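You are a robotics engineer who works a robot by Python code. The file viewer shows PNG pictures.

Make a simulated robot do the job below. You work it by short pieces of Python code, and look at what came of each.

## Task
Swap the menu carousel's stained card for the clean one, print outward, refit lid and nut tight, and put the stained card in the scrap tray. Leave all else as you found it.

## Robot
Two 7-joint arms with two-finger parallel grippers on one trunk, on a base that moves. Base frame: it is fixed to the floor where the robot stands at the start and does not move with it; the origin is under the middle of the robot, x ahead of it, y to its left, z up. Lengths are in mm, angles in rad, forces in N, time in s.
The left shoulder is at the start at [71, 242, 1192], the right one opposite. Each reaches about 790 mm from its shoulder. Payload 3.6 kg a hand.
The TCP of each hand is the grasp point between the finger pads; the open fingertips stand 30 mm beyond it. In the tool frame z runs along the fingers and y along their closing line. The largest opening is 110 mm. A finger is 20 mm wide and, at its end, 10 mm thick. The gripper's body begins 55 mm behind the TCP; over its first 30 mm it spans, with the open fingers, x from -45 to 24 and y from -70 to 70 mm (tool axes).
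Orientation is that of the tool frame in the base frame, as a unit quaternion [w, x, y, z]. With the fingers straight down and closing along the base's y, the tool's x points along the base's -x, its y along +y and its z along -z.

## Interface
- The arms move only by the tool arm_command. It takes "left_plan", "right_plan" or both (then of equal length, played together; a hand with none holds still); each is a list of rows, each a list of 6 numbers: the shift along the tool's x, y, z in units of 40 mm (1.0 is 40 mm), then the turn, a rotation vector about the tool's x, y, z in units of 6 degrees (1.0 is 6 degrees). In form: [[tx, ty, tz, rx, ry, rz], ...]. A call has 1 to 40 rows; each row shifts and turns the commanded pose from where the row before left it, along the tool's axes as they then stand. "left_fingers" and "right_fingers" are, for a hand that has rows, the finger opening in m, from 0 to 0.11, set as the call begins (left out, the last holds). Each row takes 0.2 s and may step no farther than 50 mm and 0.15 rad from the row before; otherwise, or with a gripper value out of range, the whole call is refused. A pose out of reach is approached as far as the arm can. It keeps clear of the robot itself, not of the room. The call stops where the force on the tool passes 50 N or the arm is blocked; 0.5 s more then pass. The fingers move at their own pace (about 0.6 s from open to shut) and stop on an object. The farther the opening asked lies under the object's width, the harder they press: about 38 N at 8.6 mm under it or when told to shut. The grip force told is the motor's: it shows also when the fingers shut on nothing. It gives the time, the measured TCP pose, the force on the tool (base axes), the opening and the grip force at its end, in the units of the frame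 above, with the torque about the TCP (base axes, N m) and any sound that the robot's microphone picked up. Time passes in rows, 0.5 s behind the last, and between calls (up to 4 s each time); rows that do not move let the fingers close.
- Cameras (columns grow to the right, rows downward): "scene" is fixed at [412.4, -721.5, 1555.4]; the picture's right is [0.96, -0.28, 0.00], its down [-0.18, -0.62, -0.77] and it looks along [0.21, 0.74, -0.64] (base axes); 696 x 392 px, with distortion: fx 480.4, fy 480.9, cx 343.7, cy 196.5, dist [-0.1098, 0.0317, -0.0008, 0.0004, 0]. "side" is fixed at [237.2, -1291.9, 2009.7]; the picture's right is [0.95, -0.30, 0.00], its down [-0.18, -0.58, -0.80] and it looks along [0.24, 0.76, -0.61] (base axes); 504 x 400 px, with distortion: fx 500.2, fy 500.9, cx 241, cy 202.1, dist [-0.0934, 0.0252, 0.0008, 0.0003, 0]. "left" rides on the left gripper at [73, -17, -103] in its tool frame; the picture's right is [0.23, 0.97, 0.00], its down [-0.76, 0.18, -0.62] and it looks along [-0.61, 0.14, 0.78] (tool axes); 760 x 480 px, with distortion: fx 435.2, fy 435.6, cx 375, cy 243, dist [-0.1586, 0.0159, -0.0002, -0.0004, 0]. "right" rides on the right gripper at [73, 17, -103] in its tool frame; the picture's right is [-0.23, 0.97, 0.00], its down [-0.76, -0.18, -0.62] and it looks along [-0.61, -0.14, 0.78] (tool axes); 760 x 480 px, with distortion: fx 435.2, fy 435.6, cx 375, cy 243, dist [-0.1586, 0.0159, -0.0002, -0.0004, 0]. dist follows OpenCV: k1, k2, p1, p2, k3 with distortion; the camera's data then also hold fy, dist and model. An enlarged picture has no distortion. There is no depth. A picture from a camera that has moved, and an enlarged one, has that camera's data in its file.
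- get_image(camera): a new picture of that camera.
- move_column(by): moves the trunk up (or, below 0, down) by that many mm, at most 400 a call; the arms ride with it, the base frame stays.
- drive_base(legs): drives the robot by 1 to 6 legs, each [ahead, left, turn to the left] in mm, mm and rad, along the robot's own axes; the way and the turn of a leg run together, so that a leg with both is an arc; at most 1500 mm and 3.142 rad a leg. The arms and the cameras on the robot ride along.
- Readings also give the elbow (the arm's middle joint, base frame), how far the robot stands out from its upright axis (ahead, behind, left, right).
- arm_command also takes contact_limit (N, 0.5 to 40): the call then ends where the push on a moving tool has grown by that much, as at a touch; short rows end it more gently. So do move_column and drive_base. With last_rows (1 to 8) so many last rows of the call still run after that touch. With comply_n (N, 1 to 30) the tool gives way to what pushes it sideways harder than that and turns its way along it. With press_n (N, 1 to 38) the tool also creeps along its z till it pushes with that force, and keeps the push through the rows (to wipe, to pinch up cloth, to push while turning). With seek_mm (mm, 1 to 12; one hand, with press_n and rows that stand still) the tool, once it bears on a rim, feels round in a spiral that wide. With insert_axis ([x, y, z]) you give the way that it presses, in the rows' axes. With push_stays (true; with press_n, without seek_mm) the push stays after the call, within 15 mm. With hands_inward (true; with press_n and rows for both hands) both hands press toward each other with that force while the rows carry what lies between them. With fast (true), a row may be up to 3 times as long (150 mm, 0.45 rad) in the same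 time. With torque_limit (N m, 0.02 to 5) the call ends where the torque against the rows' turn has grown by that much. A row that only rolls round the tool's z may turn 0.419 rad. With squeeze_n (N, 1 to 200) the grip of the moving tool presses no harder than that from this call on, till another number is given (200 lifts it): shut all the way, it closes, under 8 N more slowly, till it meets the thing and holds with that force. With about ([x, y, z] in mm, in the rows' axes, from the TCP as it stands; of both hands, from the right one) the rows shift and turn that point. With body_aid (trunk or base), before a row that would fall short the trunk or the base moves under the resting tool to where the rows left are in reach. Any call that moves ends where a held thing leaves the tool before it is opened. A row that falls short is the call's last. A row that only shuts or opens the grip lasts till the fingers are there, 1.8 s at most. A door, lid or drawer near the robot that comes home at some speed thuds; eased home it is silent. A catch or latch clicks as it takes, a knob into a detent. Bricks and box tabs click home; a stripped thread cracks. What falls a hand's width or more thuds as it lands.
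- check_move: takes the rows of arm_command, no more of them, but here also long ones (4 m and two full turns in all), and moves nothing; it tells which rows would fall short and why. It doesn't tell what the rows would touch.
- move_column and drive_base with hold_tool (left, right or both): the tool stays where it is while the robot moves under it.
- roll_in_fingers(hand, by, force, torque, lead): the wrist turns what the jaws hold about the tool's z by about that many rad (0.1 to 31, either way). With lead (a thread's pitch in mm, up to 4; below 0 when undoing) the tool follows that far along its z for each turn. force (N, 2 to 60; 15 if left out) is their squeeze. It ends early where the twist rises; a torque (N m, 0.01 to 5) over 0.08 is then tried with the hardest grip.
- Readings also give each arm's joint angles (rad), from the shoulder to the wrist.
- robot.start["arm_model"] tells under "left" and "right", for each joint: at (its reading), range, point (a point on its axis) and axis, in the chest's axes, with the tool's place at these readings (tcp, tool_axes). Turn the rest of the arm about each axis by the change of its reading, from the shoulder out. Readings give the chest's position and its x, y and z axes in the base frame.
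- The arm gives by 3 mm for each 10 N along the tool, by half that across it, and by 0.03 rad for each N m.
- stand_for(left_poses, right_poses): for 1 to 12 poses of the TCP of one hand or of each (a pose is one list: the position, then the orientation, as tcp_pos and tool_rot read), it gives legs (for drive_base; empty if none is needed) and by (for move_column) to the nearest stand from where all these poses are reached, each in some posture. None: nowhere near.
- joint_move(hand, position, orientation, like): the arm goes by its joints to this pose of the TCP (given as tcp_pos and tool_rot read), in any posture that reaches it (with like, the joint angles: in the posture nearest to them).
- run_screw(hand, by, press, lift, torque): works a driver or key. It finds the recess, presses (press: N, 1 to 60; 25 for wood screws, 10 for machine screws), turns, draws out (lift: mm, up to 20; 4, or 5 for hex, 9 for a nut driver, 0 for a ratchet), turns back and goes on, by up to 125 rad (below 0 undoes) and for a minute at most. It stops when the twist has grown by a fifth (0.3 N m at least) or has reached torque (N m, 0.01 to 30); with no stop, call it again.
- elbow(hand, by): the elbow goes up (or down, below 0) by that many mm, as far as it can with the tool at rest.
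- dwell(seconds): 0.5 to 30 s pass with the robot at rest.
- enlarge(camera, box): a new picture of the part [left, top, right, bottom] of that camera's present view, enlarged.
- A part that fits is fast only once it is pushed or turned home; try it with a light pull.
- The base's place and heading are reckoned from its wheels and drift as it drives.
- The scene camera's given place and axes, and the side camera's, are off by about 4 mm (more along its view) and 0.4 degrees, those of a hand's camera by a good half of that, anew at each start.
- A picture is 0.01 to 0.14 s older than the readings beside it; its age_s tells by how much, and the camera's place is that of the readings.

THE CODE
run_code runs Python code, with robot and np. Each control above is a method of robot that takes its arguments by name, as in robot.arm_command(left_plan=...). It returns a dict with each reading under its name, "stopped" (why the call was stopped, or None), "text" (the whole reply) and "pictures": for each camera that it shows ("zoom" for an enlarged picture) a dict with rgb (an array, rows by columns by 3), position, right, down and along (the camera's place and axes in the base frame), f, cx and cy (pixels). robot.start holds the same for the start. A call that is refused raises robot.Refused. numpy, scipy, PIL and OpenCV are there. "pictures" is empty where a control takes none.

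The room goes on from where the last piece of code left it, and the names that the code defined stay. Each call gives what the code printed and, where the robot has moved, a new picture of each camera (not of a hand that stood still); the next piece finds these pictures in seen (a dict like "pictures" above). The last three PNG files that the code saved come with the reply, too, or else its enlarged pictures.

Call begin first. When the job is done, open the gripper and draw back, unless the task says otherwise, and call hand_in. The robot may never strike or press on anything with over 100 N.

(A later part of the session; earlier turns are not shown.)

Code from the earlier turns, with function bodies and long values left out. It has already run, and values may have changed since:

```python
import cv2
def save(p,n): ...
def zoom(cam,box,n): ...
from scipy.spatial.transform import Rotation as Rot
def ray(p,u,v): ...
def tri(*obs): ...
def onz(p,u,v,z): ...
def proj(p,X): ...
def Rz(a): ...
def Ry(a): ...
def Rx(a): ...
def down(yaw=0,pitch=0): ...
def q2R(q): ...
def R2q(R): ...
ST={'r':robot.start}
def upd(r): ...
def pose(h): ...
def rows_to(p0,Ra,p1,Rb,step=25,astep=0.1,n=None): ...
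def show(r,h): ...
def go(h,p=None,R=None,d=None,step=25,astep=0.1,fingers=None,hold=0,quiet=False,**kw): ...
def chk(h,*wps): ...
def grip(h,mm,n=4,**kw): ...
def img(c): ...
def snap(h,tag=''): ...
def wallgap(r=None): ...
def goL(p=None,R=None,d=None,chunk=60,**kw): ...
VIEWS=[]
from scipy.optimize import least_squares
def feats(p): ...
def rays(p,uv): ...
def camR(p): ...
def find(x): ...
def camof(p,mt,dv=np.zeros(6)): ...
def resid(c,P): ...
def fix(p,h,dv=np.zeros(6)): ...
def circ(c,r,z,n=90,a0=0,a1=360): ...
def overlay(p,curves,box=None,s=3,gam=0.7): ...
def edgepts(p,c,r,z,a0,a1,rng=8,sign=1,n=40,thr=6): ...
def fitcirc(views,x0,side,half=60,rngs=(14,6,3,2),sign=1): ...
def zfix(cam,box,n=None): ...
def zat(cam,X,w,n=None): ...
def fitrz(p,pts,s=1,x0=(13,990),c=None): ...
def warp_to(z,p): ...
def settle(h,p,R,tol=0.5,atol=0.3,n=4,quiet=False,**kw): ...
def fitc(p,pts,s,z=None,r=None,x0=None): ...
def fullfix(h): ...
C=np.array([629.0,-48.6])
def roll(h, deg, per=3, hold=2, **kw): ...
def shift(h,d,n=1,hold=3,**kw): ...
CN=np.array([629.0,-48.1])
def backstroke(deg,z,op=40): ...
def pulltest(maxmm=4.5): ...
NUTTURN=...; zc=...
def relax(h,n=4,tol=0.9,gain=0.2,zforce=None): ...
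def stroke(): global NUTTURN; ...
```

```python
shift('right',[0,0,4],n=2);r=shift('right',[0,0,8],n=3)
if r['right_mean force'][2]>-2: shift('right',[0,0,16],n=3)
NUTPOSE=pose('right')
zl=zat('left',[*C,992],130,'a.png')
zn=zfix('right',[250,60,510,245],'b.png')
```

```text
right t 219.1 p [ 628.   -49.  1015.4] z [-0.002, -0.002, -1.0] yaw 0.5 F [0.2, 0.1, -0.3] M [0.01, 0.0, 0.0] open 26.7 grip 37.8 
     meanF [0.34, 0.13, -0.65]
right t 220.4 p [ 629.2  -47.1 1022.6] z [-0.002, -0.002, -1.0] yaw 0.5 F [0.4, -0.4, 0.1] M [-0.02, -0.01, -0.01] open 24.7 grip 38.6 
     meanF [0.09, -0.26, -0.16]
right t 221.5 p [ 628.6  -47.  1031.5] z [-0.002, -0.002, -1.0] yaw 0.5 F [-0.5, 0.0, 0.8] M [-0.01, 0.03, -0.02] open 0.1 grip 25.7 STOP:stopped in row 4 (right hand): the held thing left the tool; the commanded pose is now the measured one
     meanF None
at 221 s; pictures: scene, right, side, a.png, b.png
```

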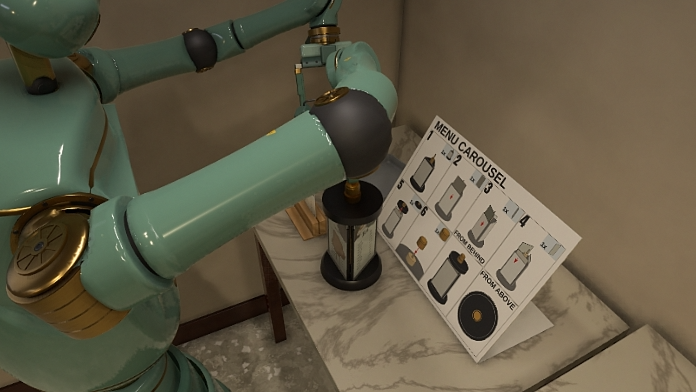

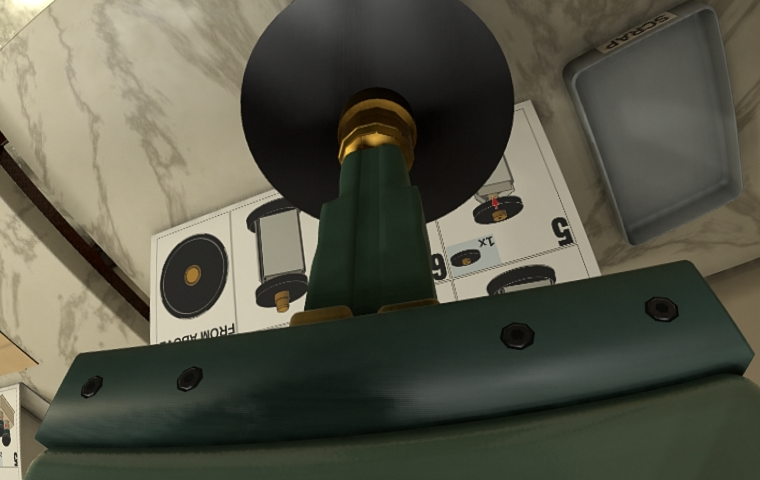

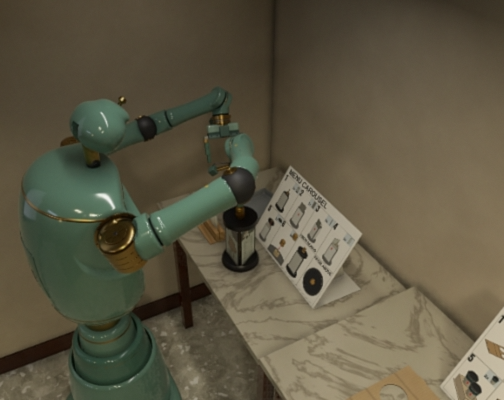

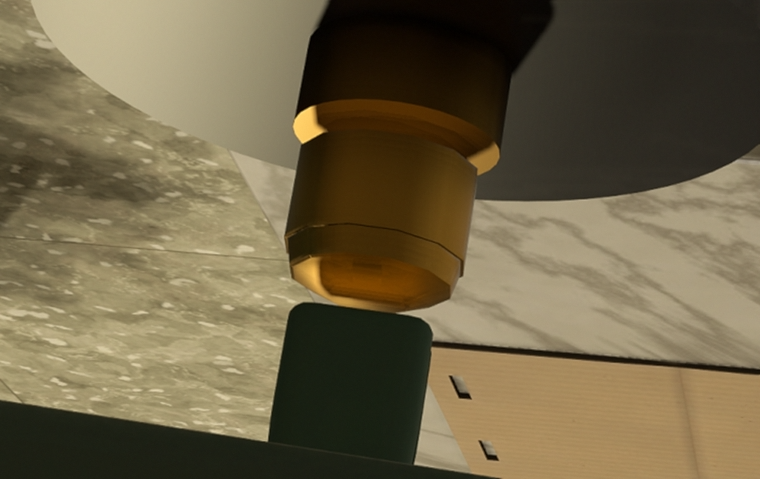

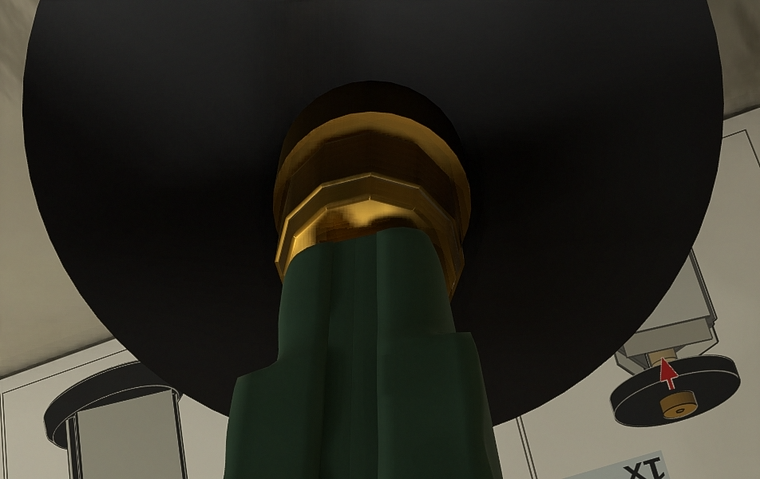

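```python
print(ST['r']['text'])
r=go('right',d=[0,0,12],fingers=45,step=4,hold=2)
zl=zat('left',[*C,985],110)
save(overlay(zl,[circ(C,16,977,40),circ(C,12,995.5,40),circ(C,58.8,961.8,200)],s=1.3),'a.png')
zn=zat('right',[*C,985],200)
save(overlay(zn,[circ(C,16,977,40),circ(C,12,995.5,40),circ(C,58.8,961.8,200)],s=1.3),'b.png')
zat('left',[*C,860],380,'c.png')
```

```text
time_s: 221.5
left_tcp_pos: [652.2, 200.4, 1059.1]
left_tool_rot: [0.16, 0.716, 0.656, -0.177]
left_ft_force: [-0.2, -0.2, 0.4]
left_moment: [0.01, 0.02, 0.02]
left_opening: 110.0
left_grip_force: 0.1
left_joint angles: [1.457, 0.576, -0.913, 1.147, 2.478, -2.306, -0.433]
left_elbow: [386.3, 319.8, 1138.6]
right_tcp_pos: [628.6, -47.0, 1031.5]
right_tool_rot: [-0.001, -0.004, 1.0, -0.001]
right_ft_force: [-0.5, 0.0, 0.8]
right_moment: [-0.01, 0.03, -0.02]
right_opening: 0.1
right_grip_force: 25.7
right_joint angles: [2.051, 0.155, -1.95, 1.419, -1.644, 1.576, -2.272]
right_elbow: [538.2, -317.7, 1285.4]
right joints allow a turn about the tool's z of: [5.236, -0.698]
trunk travel left (down, up): [-307.0, 456.0]
robot x, y, heading: [127.1, -127.6, 0.193]
stands out: [656.0, 309.0, 469.0, 334.0]
chest position: [177.3, -118.1, 1194.1]
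chest axes: [[0.9718, 0.1884, -0.1421], [-0.1904, 0.9817, -0.0002], [0.1394, 0.0272, 0.9899]]
stops so far: 1
stopped in row 4 (right hand): the held thing left the tool; the commanded pose is now the measured one
right t 222.5 p [ 628.3  -47.9 1046.3] z [-0.002, -0.002, -1.0] yaw 0.5 F [0.5, 0.9, -0.5] M [0.02, 0.01, -0.03] open 45.6 grip 0.0
at 223 s; pictures: scene, right, side, a.png, b.png, c.png
```

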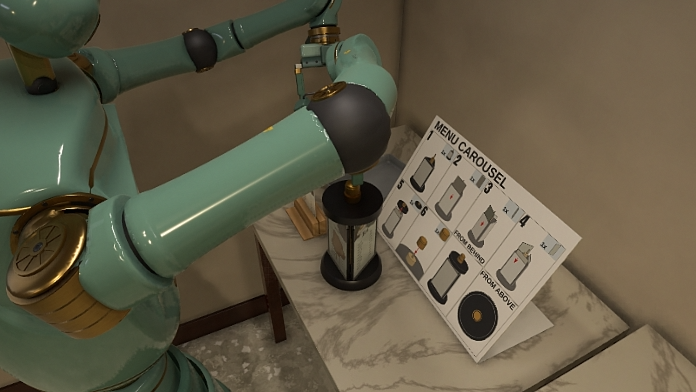

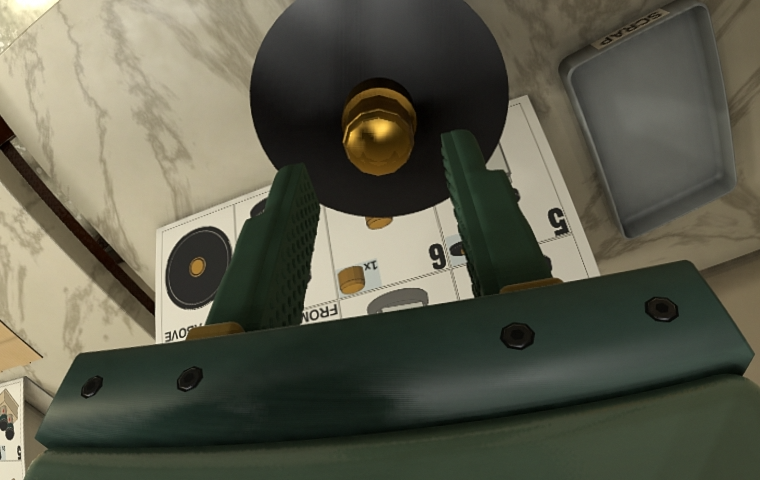

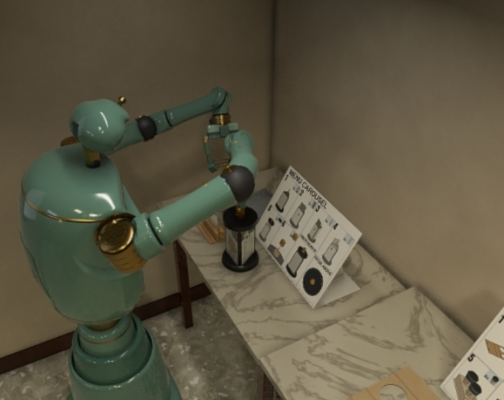

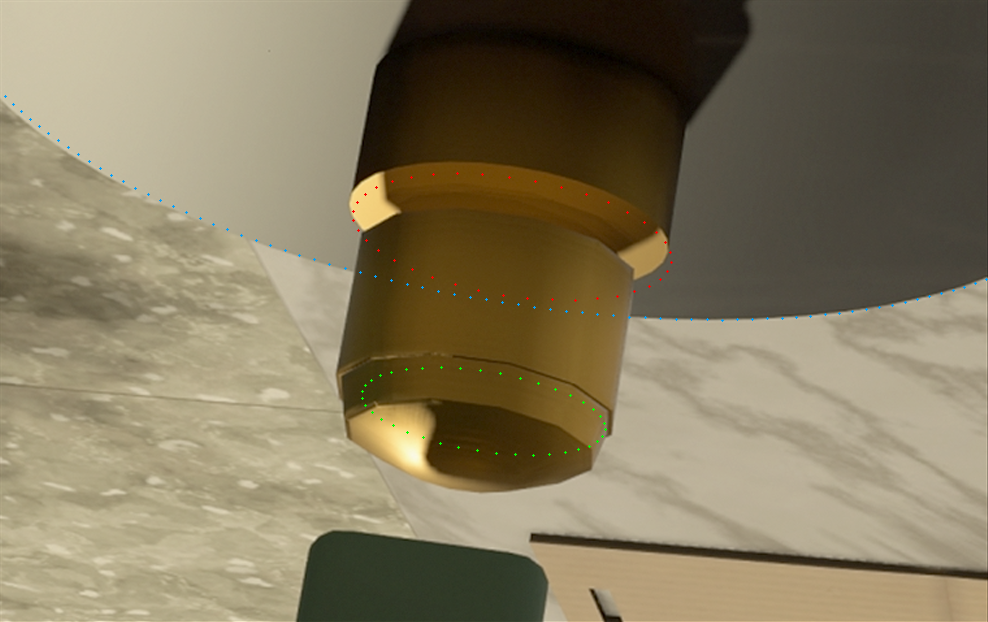

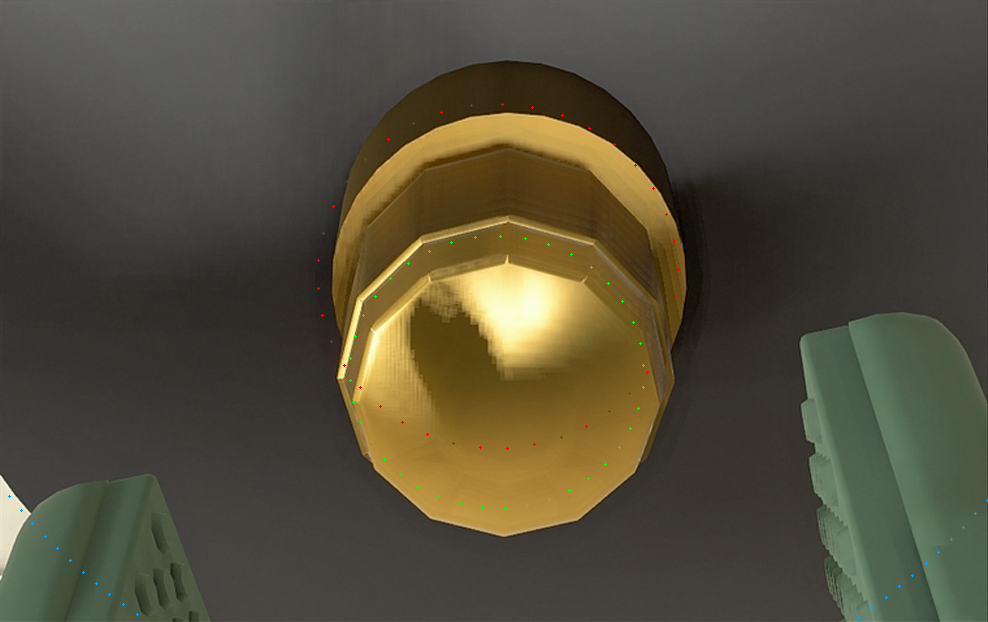

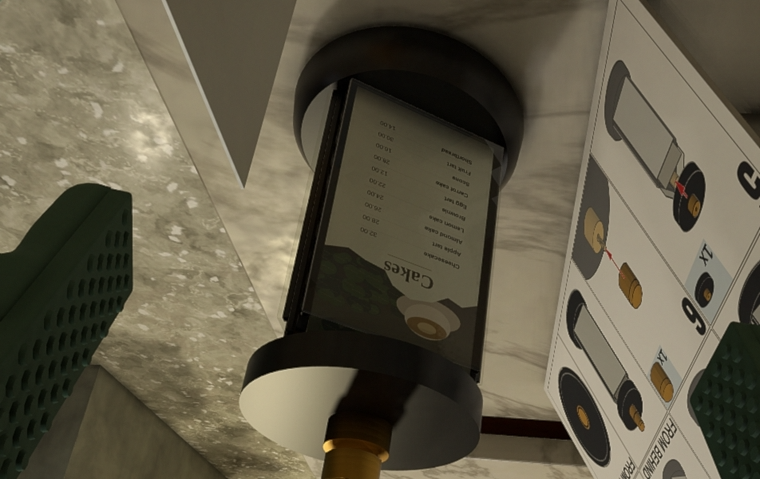

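```python
r=roll('right',-270,20,hold=0)
go('right',[629.0,-48.1,1020],down(90.7),step=10)
go('right',[629.0,-48.1,1009],down(90.7),step=4,hold=2,contact_limit=5)
grip('right',0,7,squeeze_n=20);relax('right',n=2,zforce=0.5)
ims=[]
def strip(w=90,zc=990):
    q=zat('left',[*C,zc],w);ims.append(cv2.resize(q['rgb'],(456,288)))
def sheet(n,cols=3):
    a=ims+[np.zeros_like(ims[0])]*(-len(ims)%cols)
    save(np.vstack([np.hstack(a[i:i+cols]) for i in range(0,len(a),cols)]),n)
strip(120)
r=roll('right',180,12,press_n=1.5);print(r['text'].split('\n')[-3:]);strip(120)
for k in range(4):
    r=shift('right',[0,0,1.2]);strip(120)
    if r['stopped'] or r['right_mean force'][2]<-2.5 or r['right_opening']<25.5:break
sheet('a.png')
```

```text
right t 225.7 p [ 628.2  -48.  1046.3] z [-0.001, -0.001, -1.0] yaw 90.2 F [0.4, 0.5, -0.3] M [-0.01, 0.04, 0.0] open 45.6 grip 0.1 
right t 226.7 p [ 630.3  -47.  1018.5] z [-0.006, -0.003, -1.0] yaw 90.8 F [0.3, -0.9, -0.1] M [0.04, 0.01, 0.01] open 45.6 grip 0.1 
right t 227.8 p [ 629.   -49.  1009.2] z [0.008, 0.003, -1.0] yaw 90.8 F [-0.1, 0.6, -0.1] M [-0.02, -0.01, 0.0] open 45.6 grip 0.0 
right t 230.2 p [ 629.3  -49.3 1008.9] z [0.007, 0.004, -1.0] yaw 91.0 F [1.6, 1.9, -0.5] M [0.02, -0.04, 0.02] open 26.7 grip 18.6 
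   relaxed [-0.97, -1.59, 1.1] [629.4, -49.2, 1008.9]
right t 236.4 p [ 626.8  -47.9 1006.6] z [-0.001, 0.001, -1.0] yaw -89.3 F [-4.7, 0.7, 0.8] M [0.01, 0.15, -0.15] open 27.3 grip 19.3 
['chest position: [176.1, -116.6, 1194.0]', 'chest axes: [[0.9719, 0.1883, -0.1413], [-0.1903, 0.9817, -0.0002], [0.1387, 0.0271, 0.99]]', 'stops so far: 1']
right t 237.3 p [ 627.1  -48.1 1006.7] z [0.0, 0.0, -1.0] yaw -89.0 F [-4.4, -0.3, -3.0] M [0.02, 0.14, -0.05] open 27.3 grip 19.6 
     meanF [-3.68, -0.09, -2.53]
at 237 s; pictures: scene, right, side, a.png
```

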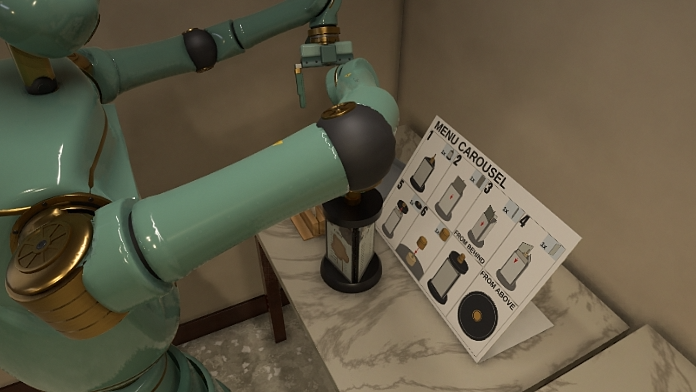

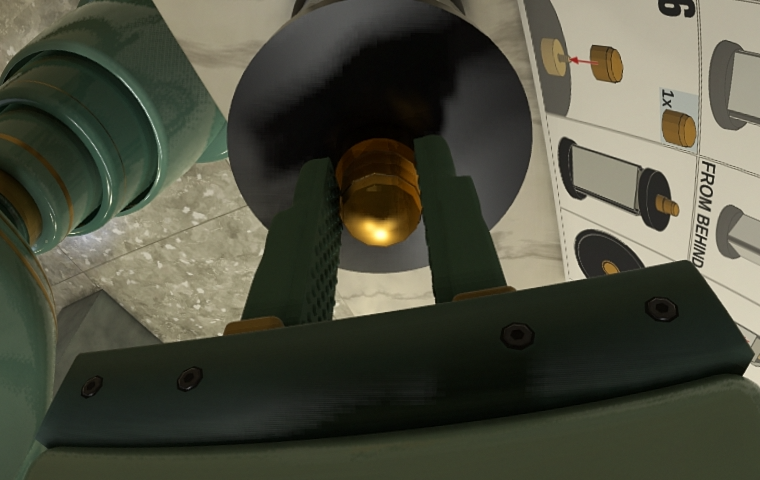

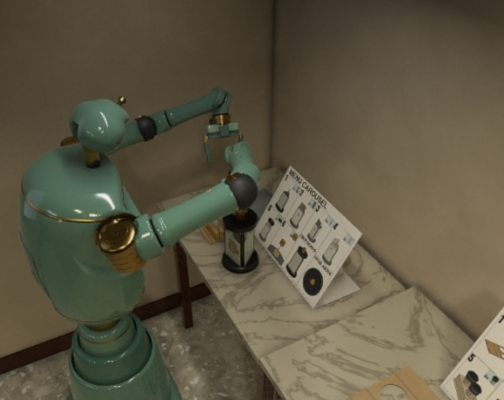

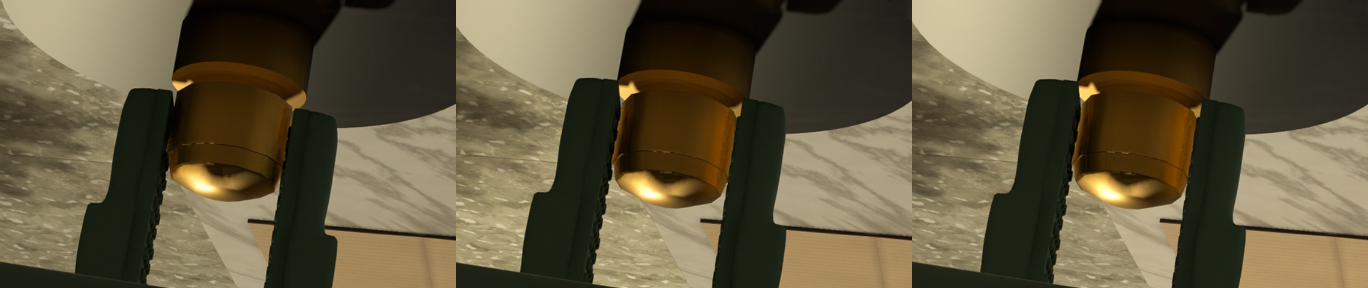

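```python
print(ST['r']['text'])
grip('right',45,3,squeeze_n=200)
go('right',d=[0,0,45],step=10)
M1=[fullfix('left'),fullfix('right')]
zl=zat('left',[*C,985],110)
save(overlay(zl,[circ(C,16,977,40),circ(C,12,995.5,40),circ(C,58.8,961.8,200)],s=1.3),'a.png')
zat('left',[*C,860],380,'b.png')
for p,R in [([570,-70,1075],down(-20)),([540,-130,1075],down(12))]:
    go('right',p,R,hold=2);M1.append(fullfix('right'))
LID=fitcirc(M1,[*C,58.8,961.8],'far',85)
BASE=fitcirc(M1,[LID[0],LID[1],67.4,766],'near',70)
zs=zat('right',[*C,860],330,'c.png')
```

```text
time_s: 237.3
left_tcp_pos: [651.9, 200.4, 1059.4]
left_tool_rot: [0.16, 0.716, 0.656, -0.176]
left_ft_force: [1.0, 1.0, 0.5]
left_mean force: [0.26, -0.07, -0.14]
left_moment: [-0.02, -0.01, 0.0]
left_opening: 110.0
left_grip_force: 0.1
left_joint angles: [1.457, 0.576, -0.915, 1.147, 2.478, -2.306, -0.433]
left_elbow: [386.3, 319.8, 1138.6]
right_tcp_pos: [627.1, -48.1, 1006.7]
right_tool_rot: [0.0, 0.701, 0.713, 0.0]
right_ft_force: [-4.4, -0.3, -3.0]
right_mean force: [-3.68, -0.09, -2.53]
right_moment: [0.02, 0.14, -0.05]
right_opening: 27.3
right_grip_force: 19.6
right_joint angles: [1.993, 0.164, -1.95, 1.438, -1.689, 1.538, -0.67]
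right_elbow: [538.5, -321.3, 1265.9]
right joints allow a turn about the tool's z of: [3.665, -2.269]
trunk travel left (down, up): [-307.0, 456.0]
robot x, y, heading: [127.1, -127.6, 0.193]
stands out: [656.0, 309.0, 469.0, 336.0]
chest position: [176.5, -116.4, 1193.9]
chest axes: [[0.9718, 0.1884, -0.1417], [-0.1904, 0.9817, -0.0002], [0.1391, 0.0272, 0.9899]]
stops so far: 1
right t 239.2 p [ 627.2  -50.3 1006.7] z [0.0, 0.0, -1.0] yaw -88.9 F [0.3, 0.2, -0.6] M [0.02, -0.01, -0.01] open 45.2 grip 0.0 
right t 240.5 p [ 627.9  -49.3 1052.9] z [0.007, -0.001, -1.0] yaw -89.0 F [-0.1, 0.3, 0.0] M [-0.01, -0.04, 0.01] open 45.2 grip 0.0 
right t 243.5 p [ 571.6  -70.4 1074.3] z [0.004, 0.001, -1.0] yaw -20.0 F [0.1, -0.3, 0.0] M [-0.03, 0.0, -0.01] open 45.2 grip 0.1 
right t 245.4 p [ 539.4 -129.7 1075.5] z [-0.005, 0.006, -1.0] yaw 11.8 F [0.0, -0.4, 0.1] M [0.01, 0.0, 0.01] open 45.2 grip 0.0 
[624.31 -56.49  60.05 960.39] 59 0.149515161376911
[627.69 -54.7   67.04 766.58] 80 0.18027960553121147
at 245 s; pictures: scene, right, side, a.png, b.png, c.png
```

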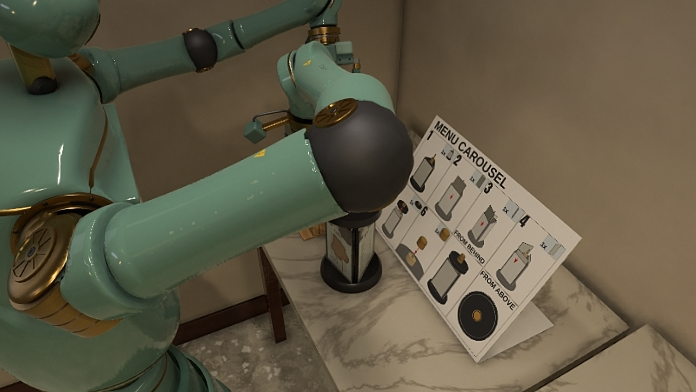

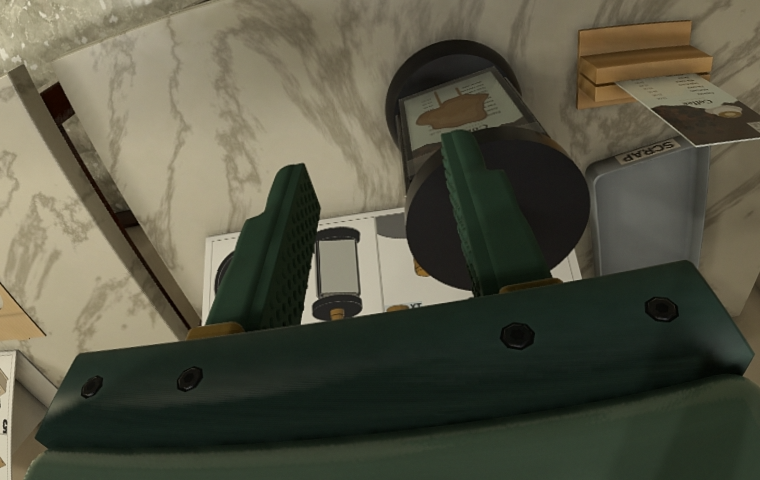

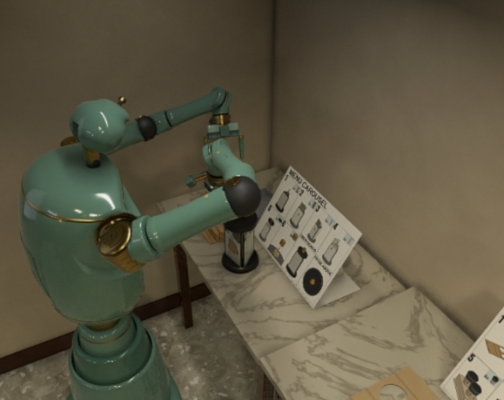

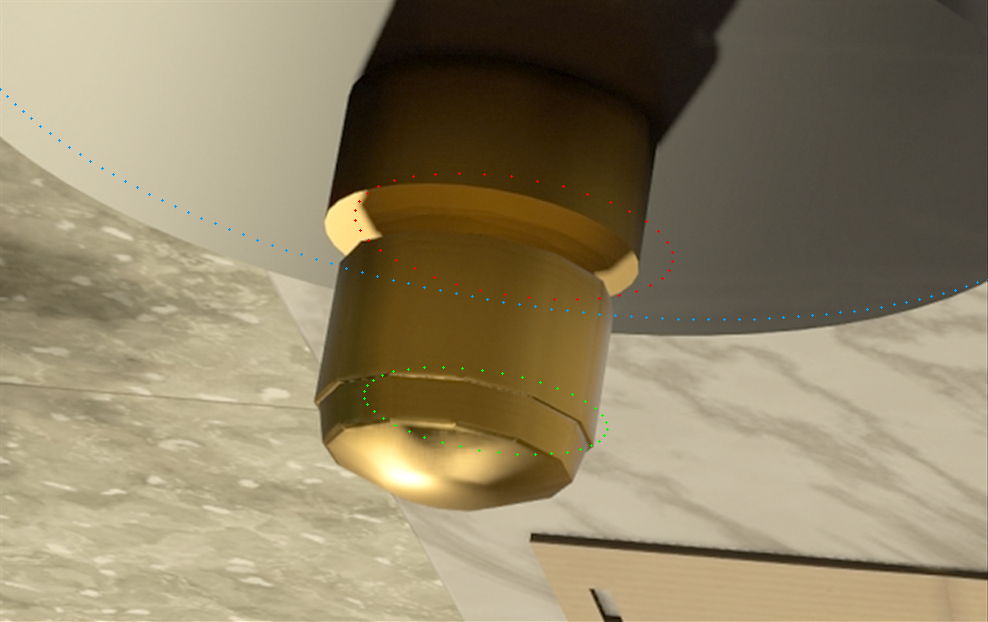

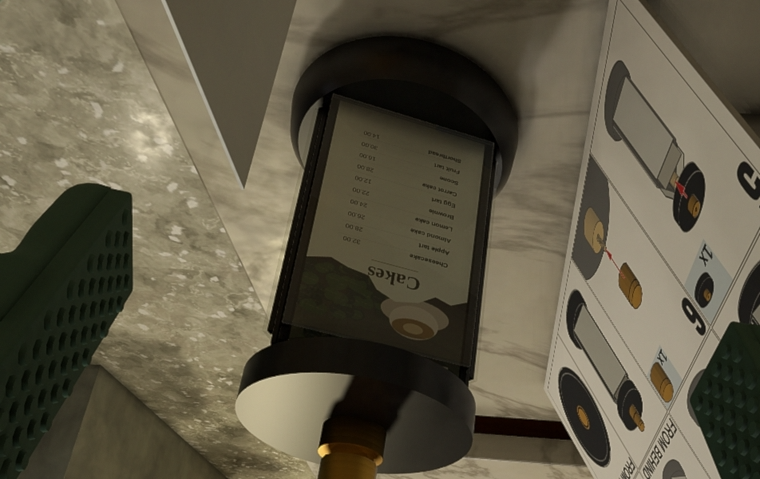

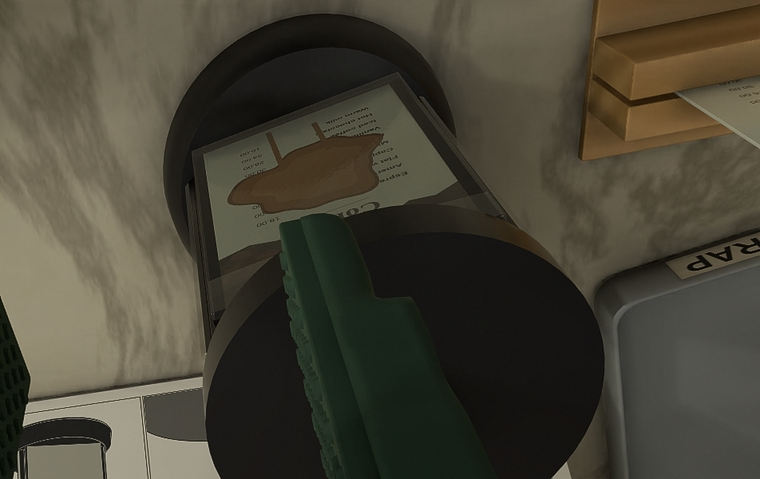

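```python
C0=C.copy();C=np.array([626.5,-54.7])
go('right',[*C,1070],down(-60))
go('right',[*C,1030],down(-90),step=10,hold=2)
za=zfix('right',[260,60,500,212]);pa=pose('right')
go('right',[*C,1030],down(-180),astep=0.14,hold=2)
zb=zfix('right',[260,60,500,212]);pb=pose('right')
for q,n in ((za,'a.png'),(zb,'b.png')):
    save(overlay(q,[circ(C,16,977.7,40),circ(C,12.1,1001.8,40)],s=1.3),n)
```

```text
right t 248.4 p [ 625.4  -53.4 1070.7] z [0.0, -0.012, -1.0] yaw -59.7 F [0.1, 0.2, 0.4] M [0.02, -0.02, 0.0] open 45.2 grip 0.1 
right t 250.0 p [ 626.3  -55.1 1029.1] z [-0.003, 0.003, -1.0] yaw -90.2 F [-0.3, 0.8, 0.1] M [0.02, 0.02, 0.0] open 45.2 grip 0.1 
right t 253.1 p [ 627.2  -54.2 1030.7] z [0.002, 0.002, -1.0] yaw -180.0 F [-0.2, -0.1, 0.9] M [0.03, 0.01, -0.01] open 45.2 grip 0.0
at 253 s; pictures: scene, right, side, a.png, b.png
```

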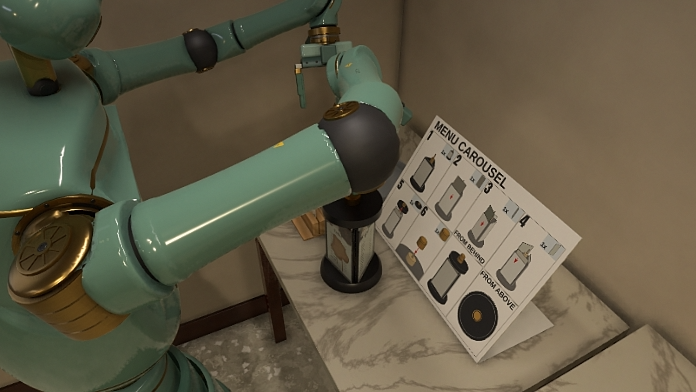

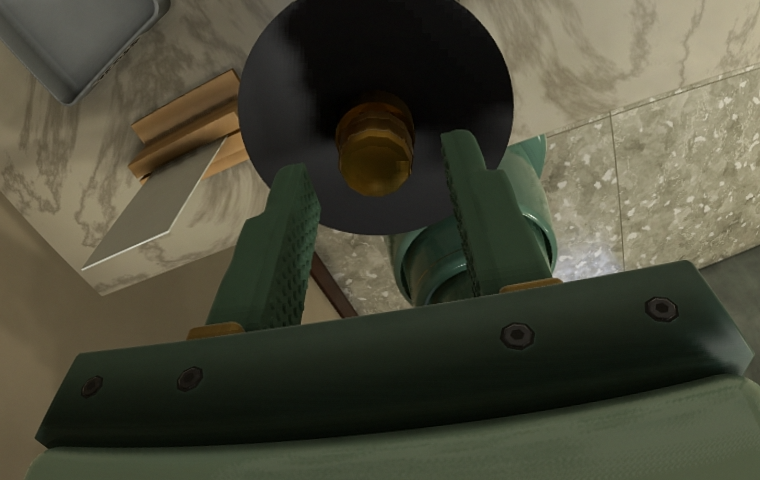

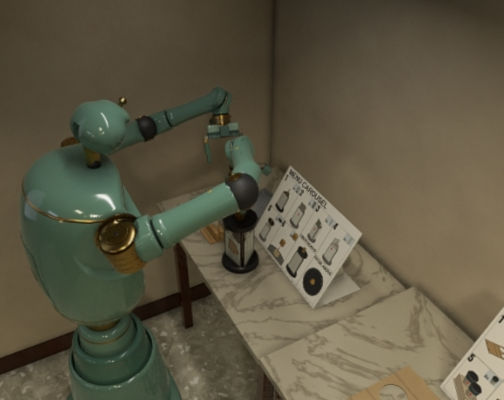

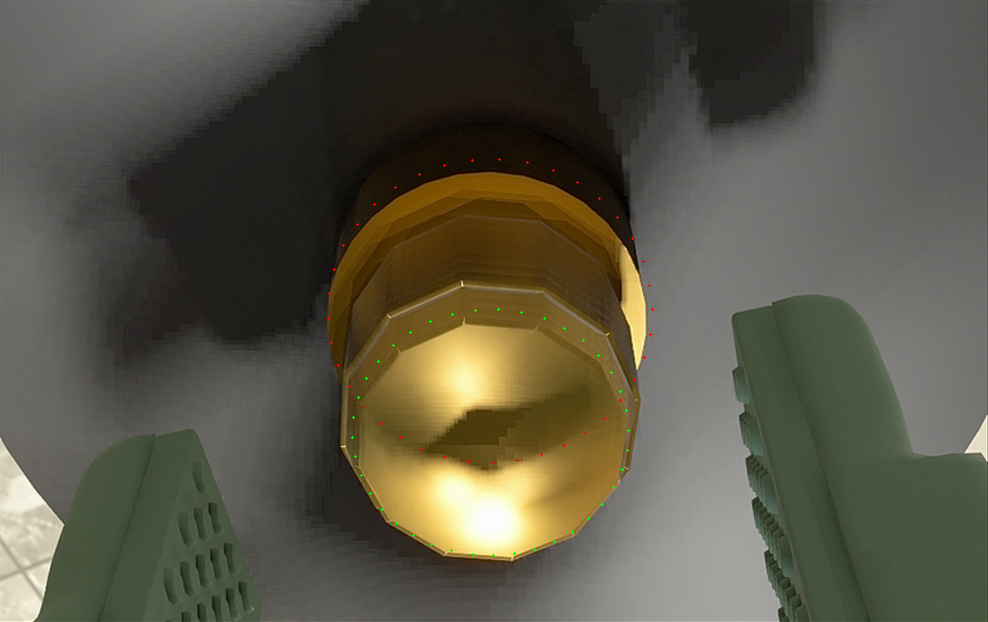

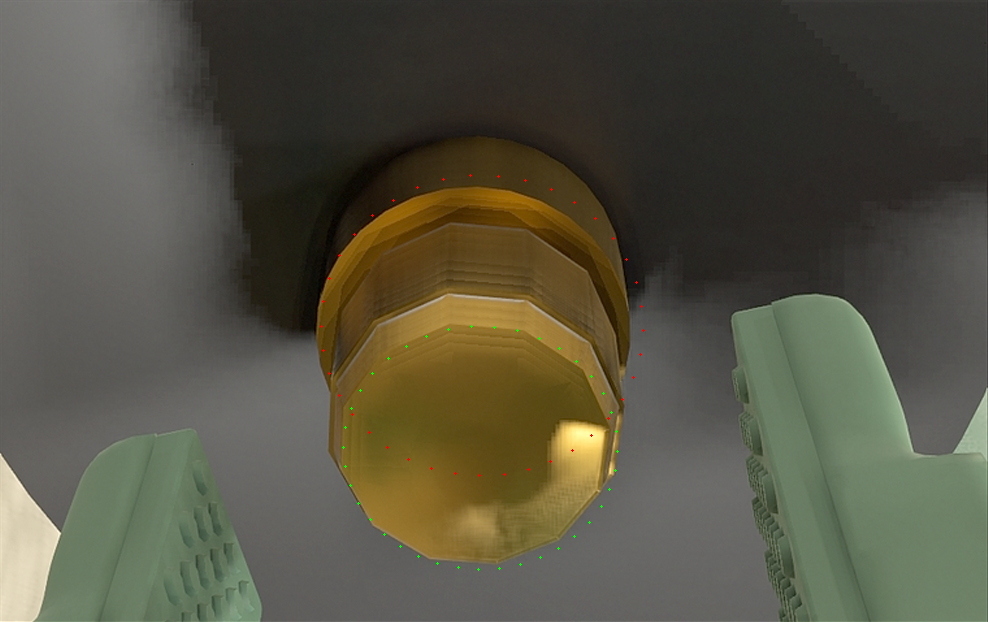

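```python
def fitnut(obs,x0):
    # obs: (pic, pts, scale); top vertices; gives centre, r, z and the flats' yaw
    def P(x):return np.array([onz(p,u/s,v/s,x[3])[:2]-x[:2] for p,pts,s in obs for u,v in pts])
    q=least_squares(lambda x:np.r_[np.linalg.norm(P(x),axis=1)-x[2],(x[2]-12.1)*2],x0);d=P(q.x)
    a=np.degrees(np.angle(np.exp(12j*np.arctan2(d[:,1],d[:,0])).sum())/12)
    print('nut',q.x,'res',np.abs(q.fun).max().round(2),'flats yaw mod 30: %.1f'%((a+15)%30));return q.x,(a+15)%30
x,fy=fitnut([(za,[(464,323),(539,330),(598,371),(626,432),(575,533),(513,557),(445,552),(388,519),(357,461),(361,395),(397,349)],1.3),(zb,[(447,333),(519,337),(578,374),(496,562),(429,558),(372,525),(344,404),(383,356)],1.3)],[*C,12.1,1001.8])
CN=x[:2];yaw=-180+((fy+15)%30-15)
go('right',[*CN,1010],down(yaw),step=5,hold=3,contact_limit=5)
```

```text
nut [ 626.72  -54.72   11.89 1002.67] res 0.84 flats yaw mod 30: 11.3
right t 254.9 p [ 625.5  -56.6 1009.9] z [-0.002, 0.002, -1.0] yaw -168.6 F [0.5, 0.1, 0.0] M [0.02, -0.01, -0.03] open 45.2 grip 0.1
at 255 s; pictures: scene, right, side
```

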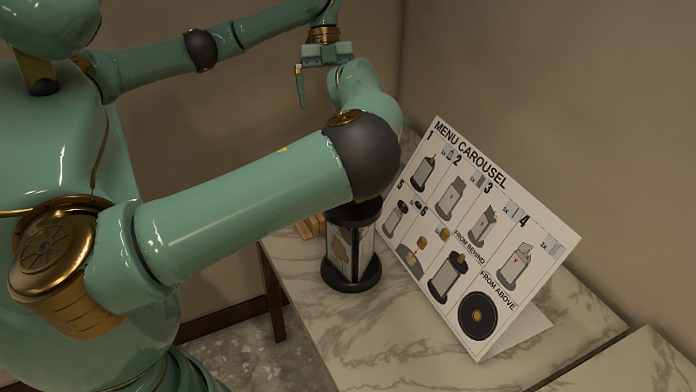

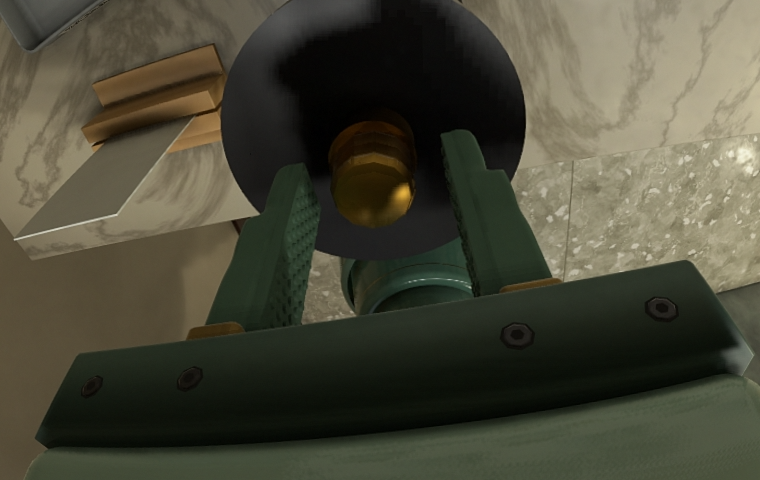

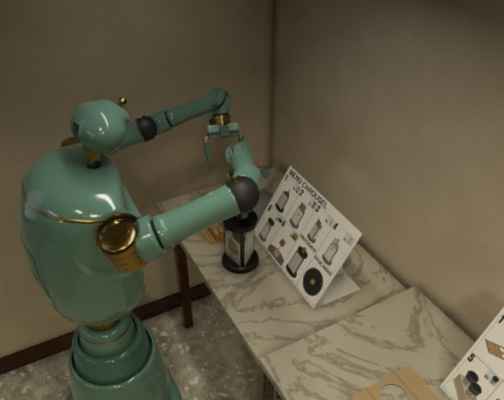

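```python
def fine(h,p,R,tol=0.5,ztol=0.9,atol=0.35,n=10,gain=0.55,verbose=False):
    p=np.array(p,float)
    for i in range(n):
        p0,Ra=pose(h);e=p-p0;rv=Rot.from_matrix(Ra.T@R).as_rotvec()
        if verbose:print('    e',e,np.degrees(rv))
        if np.hypot(e[0],e[1])<tol and abs(e[2])<ztol and np.degrees(np.linalg.norm(rv))<atol:break
        row=[float(x) for x in list(Ra.T@e*gain/40)+list(np.degrees(rv)*gain/6)]
        r=upd(robot.arm_command(**{h+'_plan':[row,[0.]*6]}))
        if r['stopped']:break
    show(ST['r'],h)
RG=down(yaw)
fine('right',[*CN,1010],RG,verbose=True)
grip('right',31,2)
grip('right',0,7,squeeze_n=20)
ims=[];strip(130)
for k in range(5):
    r=shift('right',[0,0,1.5]);strip(130)
    if r['stopped'] or r['right_mean force'][2]<-3 or r['right_opening']<25.5:break
sheet('a.png')
```

```text
e [1.22 1.88 0.1 ] [-0.13  0.1   0.06]
    e [-0.98 -0.22  0.2 ] [-0.13  0.1   0.06]
    e [-0.88  0.78  0.  ] [ 0.03 -0.34 -0.06]
    e [-0.58  0.48 -0.5 ] [ 0.03 -0.34 -0.06]
    e [-0.88  0.18  0.3 ] [-0.14  0.22  0.06]
    e [ 1.92 -0.62  0.9 ] [-0.01  0.11 -0.06]
    e [ 0.72 -0.42 -0.6 ] [-0.15  0.33  0.06]
    e [0.02 0.38 0.1 ] [ 0.01 -0.11 -0.06]
right t 258.7 p [ 626.7  -55.1 1009.9] z [0.002, 0.0, -1.0] yaw -168.7 F [0.0, 0.7, -0.4] M [0.0, -0.01, 0.01] open 45.2 grip 0.1 
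right t 259.5 p [ 627.2  -54.1 1008.9] z [0.004, -0.002, -1.0] yaw -168.6 F [0.4, 0.2, 0.0] M [0.01, -0.05, 0.02] open 31.4 grip 0.0 
right t 261.5 p [ 627.3  -54.5 1009.2] z [0.002, -0.002, -1.0] yaw -168.6 F [-2.8, -1.7, 0.5] M [-0.02, 0.02, 0.02] open 26.6 grip 18.6 
right t 262.5 p [ 627.   -53.7 1011.5] z [0.002, -0.002, -1.0] yaw -168.6 F [0.0, -1.2, -0.3] M [-0.01, -0.02, -0.01] open 26.6 grip 18.9 
     meanF [0.08, -1.02, -1.71]
right t 263.3 p [ 627.9  -54.5 1012. ] z [0.002, -0.002, -1.0] yaw -168.6 F [-0.1, 0.3, -0.8] M [0.02, -0.05, -0.04] open 26.6 grip 18.4 
     meanF [-0.22, 0.11, -0.51]
right t 264.2 p [ 626.4  -54.  1014.1] z [0.002, -0.002, -1.0] yaw -168.6 F [-1.0, 0.5, -0.3] M [0.0, 0.02, 0.0] open 26.6 grip 18.1 
     meanF [-0.13, 0.18, -0.71]
right t 265.1 p [ 627.2  -54.4 1015.8] z [0.002, -0.002, -1.0] yaw -168.6 F [-0.7, 0.1, -0.3] M [-0.02, -0.02, 0.03] open 26.6 grip 18.7 
     meanF [-0.32, -0.31, -0.8]
right t 266.0 p [ 626.   -53.1 1017.8] z [0.002, -0.002, -1.0] yaw -168.6 F [0.3, 0.9, -0.9] M [-0.03, -0.03, 0.0] open 26.6 grip 18.2 
     meanF [0.03, -0.19, -1.02]
at 266 s; pictures: scene, right, side, a.png
```

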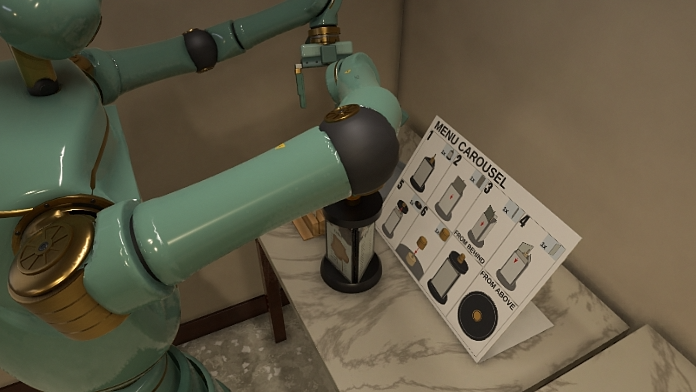

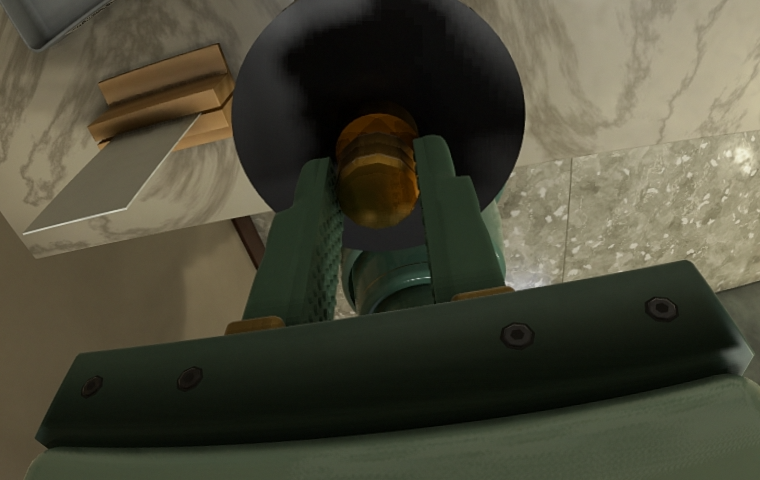

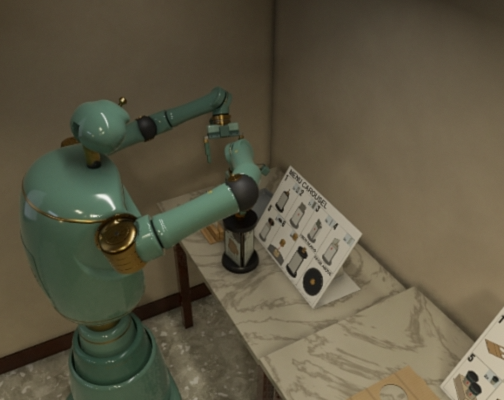

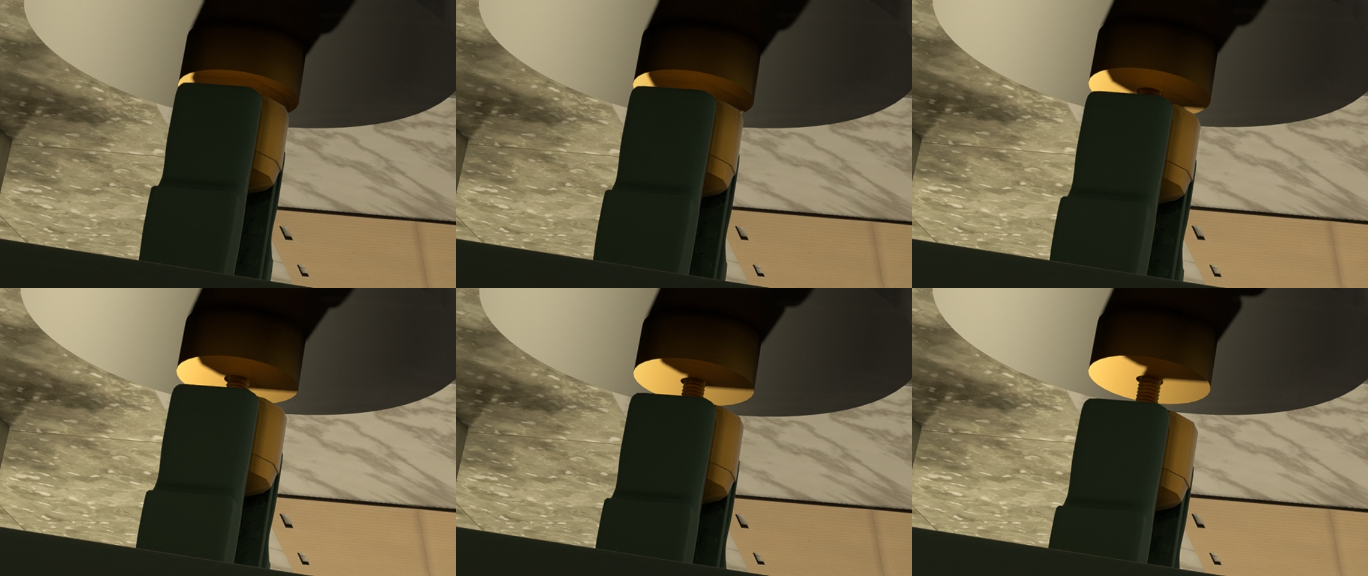

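```python
ims=[]
def stripR(box=[290,110,470,250]):
    q=zfix('right',box);ims.append(cv2.resize(q['rgb'],(456,288)));return q
stripR()
for k in range(4):
    r=shift('right',[0,0,2.5],n=2);stripR()
    if r['stopped'] or r['right_mean force'][2]<-3 or r['right_opening']<25.5:break
strip(130,995)
sheet('a.png')
```

```text
right t 267.1 p [ 627.5  -55.  1021. ] z [0.002, -0.002, -1.0] yaw -168.6 F [0.7, -0.3, -1.0] M [0.01, -0.02, -0.01] open 26.6 grip 18.6 
     meanF [0.08, -0.19, -0.92]
right t 268.2 p [ 626.7  -54.7 1023.3] z [0.002, -0.002, -1.0] yaw -168.6 F [-0.8, 0.2, 0.1] M [-0.02, 0.01, -0.01] open 26.6 grip 18.4 
     meanF [-0.2, 0.18, -1.13]
right t 269.3 p [ 627.7  -53.2 1023.7] z [0.002, -0.002, -1.0] yaw -168.6 F [0.5, 0.6, -1.0] M [0.01, -0.01, -0.01] open 26.6 grip 18.8 
     meanF [0.01, -0.19, -0.72]
right t 270.4 p [ 627.8  -53.5 1027.1] z [0.002, -0.002, -1.0] yaw -168.6 F [0.3, 0.2, -0.3] M [0.02, 0.02, -0.01] open 26.6 grip 18.7 
     meanF [-0.02, -0.06, -0.88]
at 270 s; pictures: scene, right, side, a.png
```

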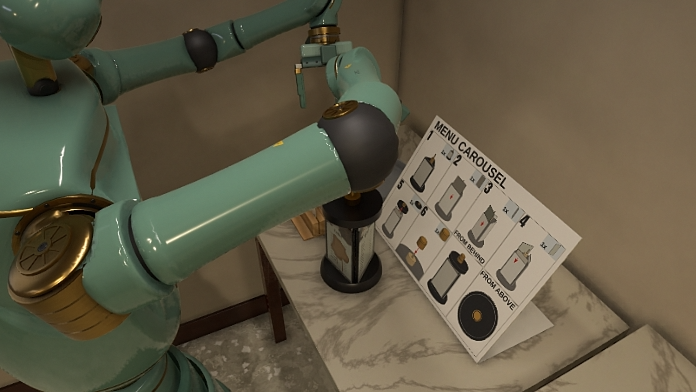

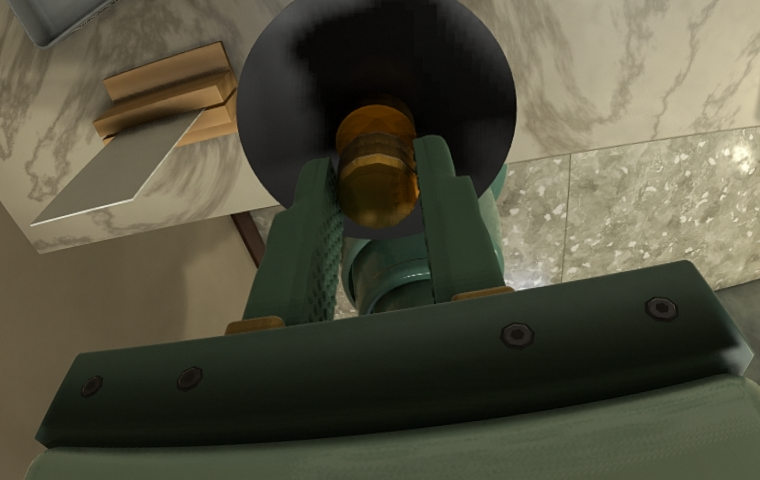

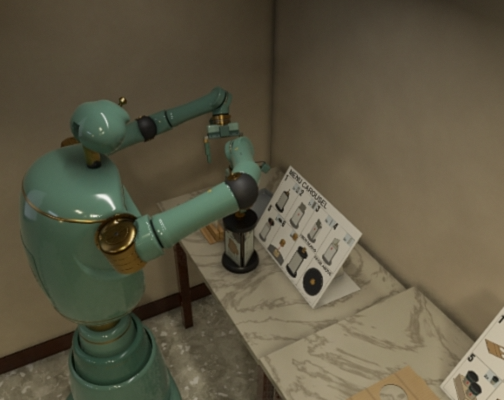

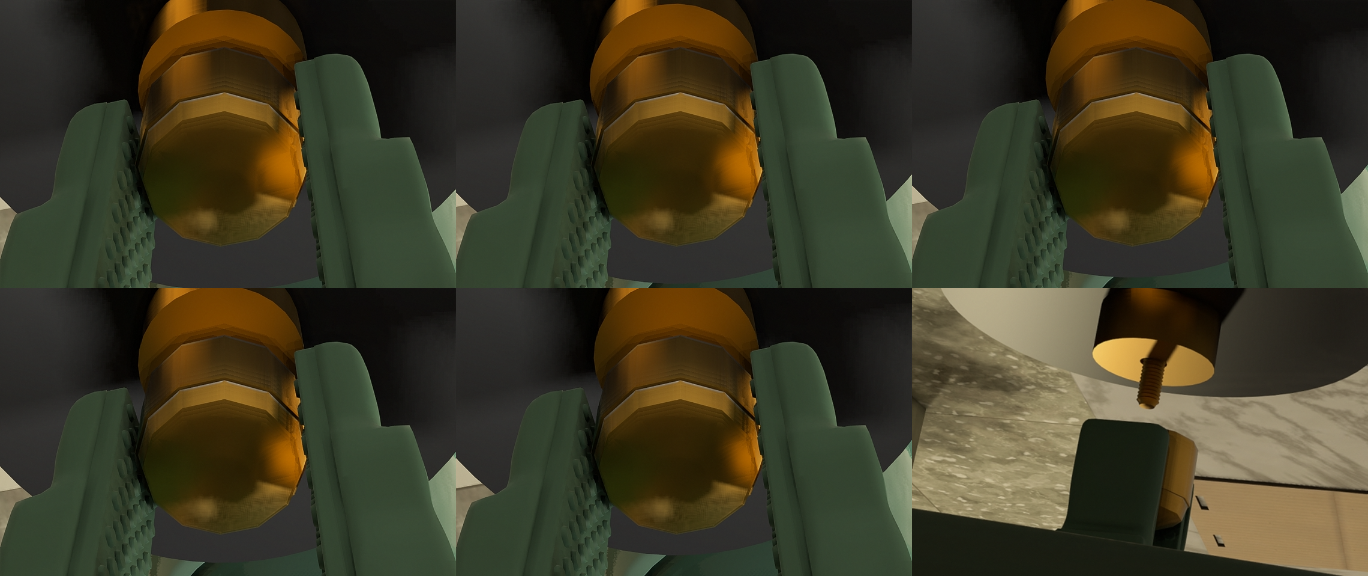

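```python
for p in VIEWS:
    print(p['hand'],p['R'].T@(p['position']-p['tcp']), (p['R'].T@p['along']*1000).round(1),(p['R'].T@p['right']*1000).round(1))
print(robot.get_image(camera='right')['text'])
```

```text
left [  72.58  -16.28 -101.71] [-608.   144.3  780.7] [228.8 973.4  -1.5]
right [  73.97   17.5  -105.16] [-606.9 -143.1  781.8] [-227.9  973.7    1.3]
left [  72.92  -17.14 -101.86] [-607.3  144.2  781.2] [228.1 973.5  -2.6]
right [  74.33   16.81 -101.68] [-607.5 -140.1  781.8] [-226.8  973.9   -1.6]
right [  72.47   16.85 -102.69] [-606.9 -141.1  782.1] [-227.8  973.7   -1.2]
right [  74.18   17.22 -102.77] [-608.8 -143.   780.3] [-227.   973.9    1.4]
right [  72.89   16.67 -105.04] [-606.1 -141.8  782.7] [-227.1  973.9    0.6]
right [  74.72   15.99 -104.21] [-606.7 -141.6  782.3] [-227.3  973.8    0. ]
right [  72.66   17.2  -103.56] [-605.1 -143.8  783.1] [-228.7  973.5    2.1]
left [  74.18  -18.36 -102.1 ] [-606.   141.8  782.8] [228.7 973.5   0.7]
left [  73.56  -16.75 -102.8 ] [-607.3  141.3  781.8] [227.3 973.9   0.5]
left [  72.51  -17.62 -103.83] [-606.8  142.   782.1] [228.8 973.4   0.8]
left [  72.46  -17.36 -101.77] [-607.9  142.   781.2] [226.1 974.2  -1.1]
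left [  74.25  -17.75 -101.53] [-608.5  139.7  781.2] [226.9 973.9   2.5]
left [  73.86  -17.55 -103.53] [-606.3  140.4  782.7] [226.9 973.9   0.9]
left [  72.16  -15.95 -103.42] [-607.4  144.6  781. ] [228.3 973.5  -2.8]
taken
at 270 s; pictures: none, as the robot has not moved
```

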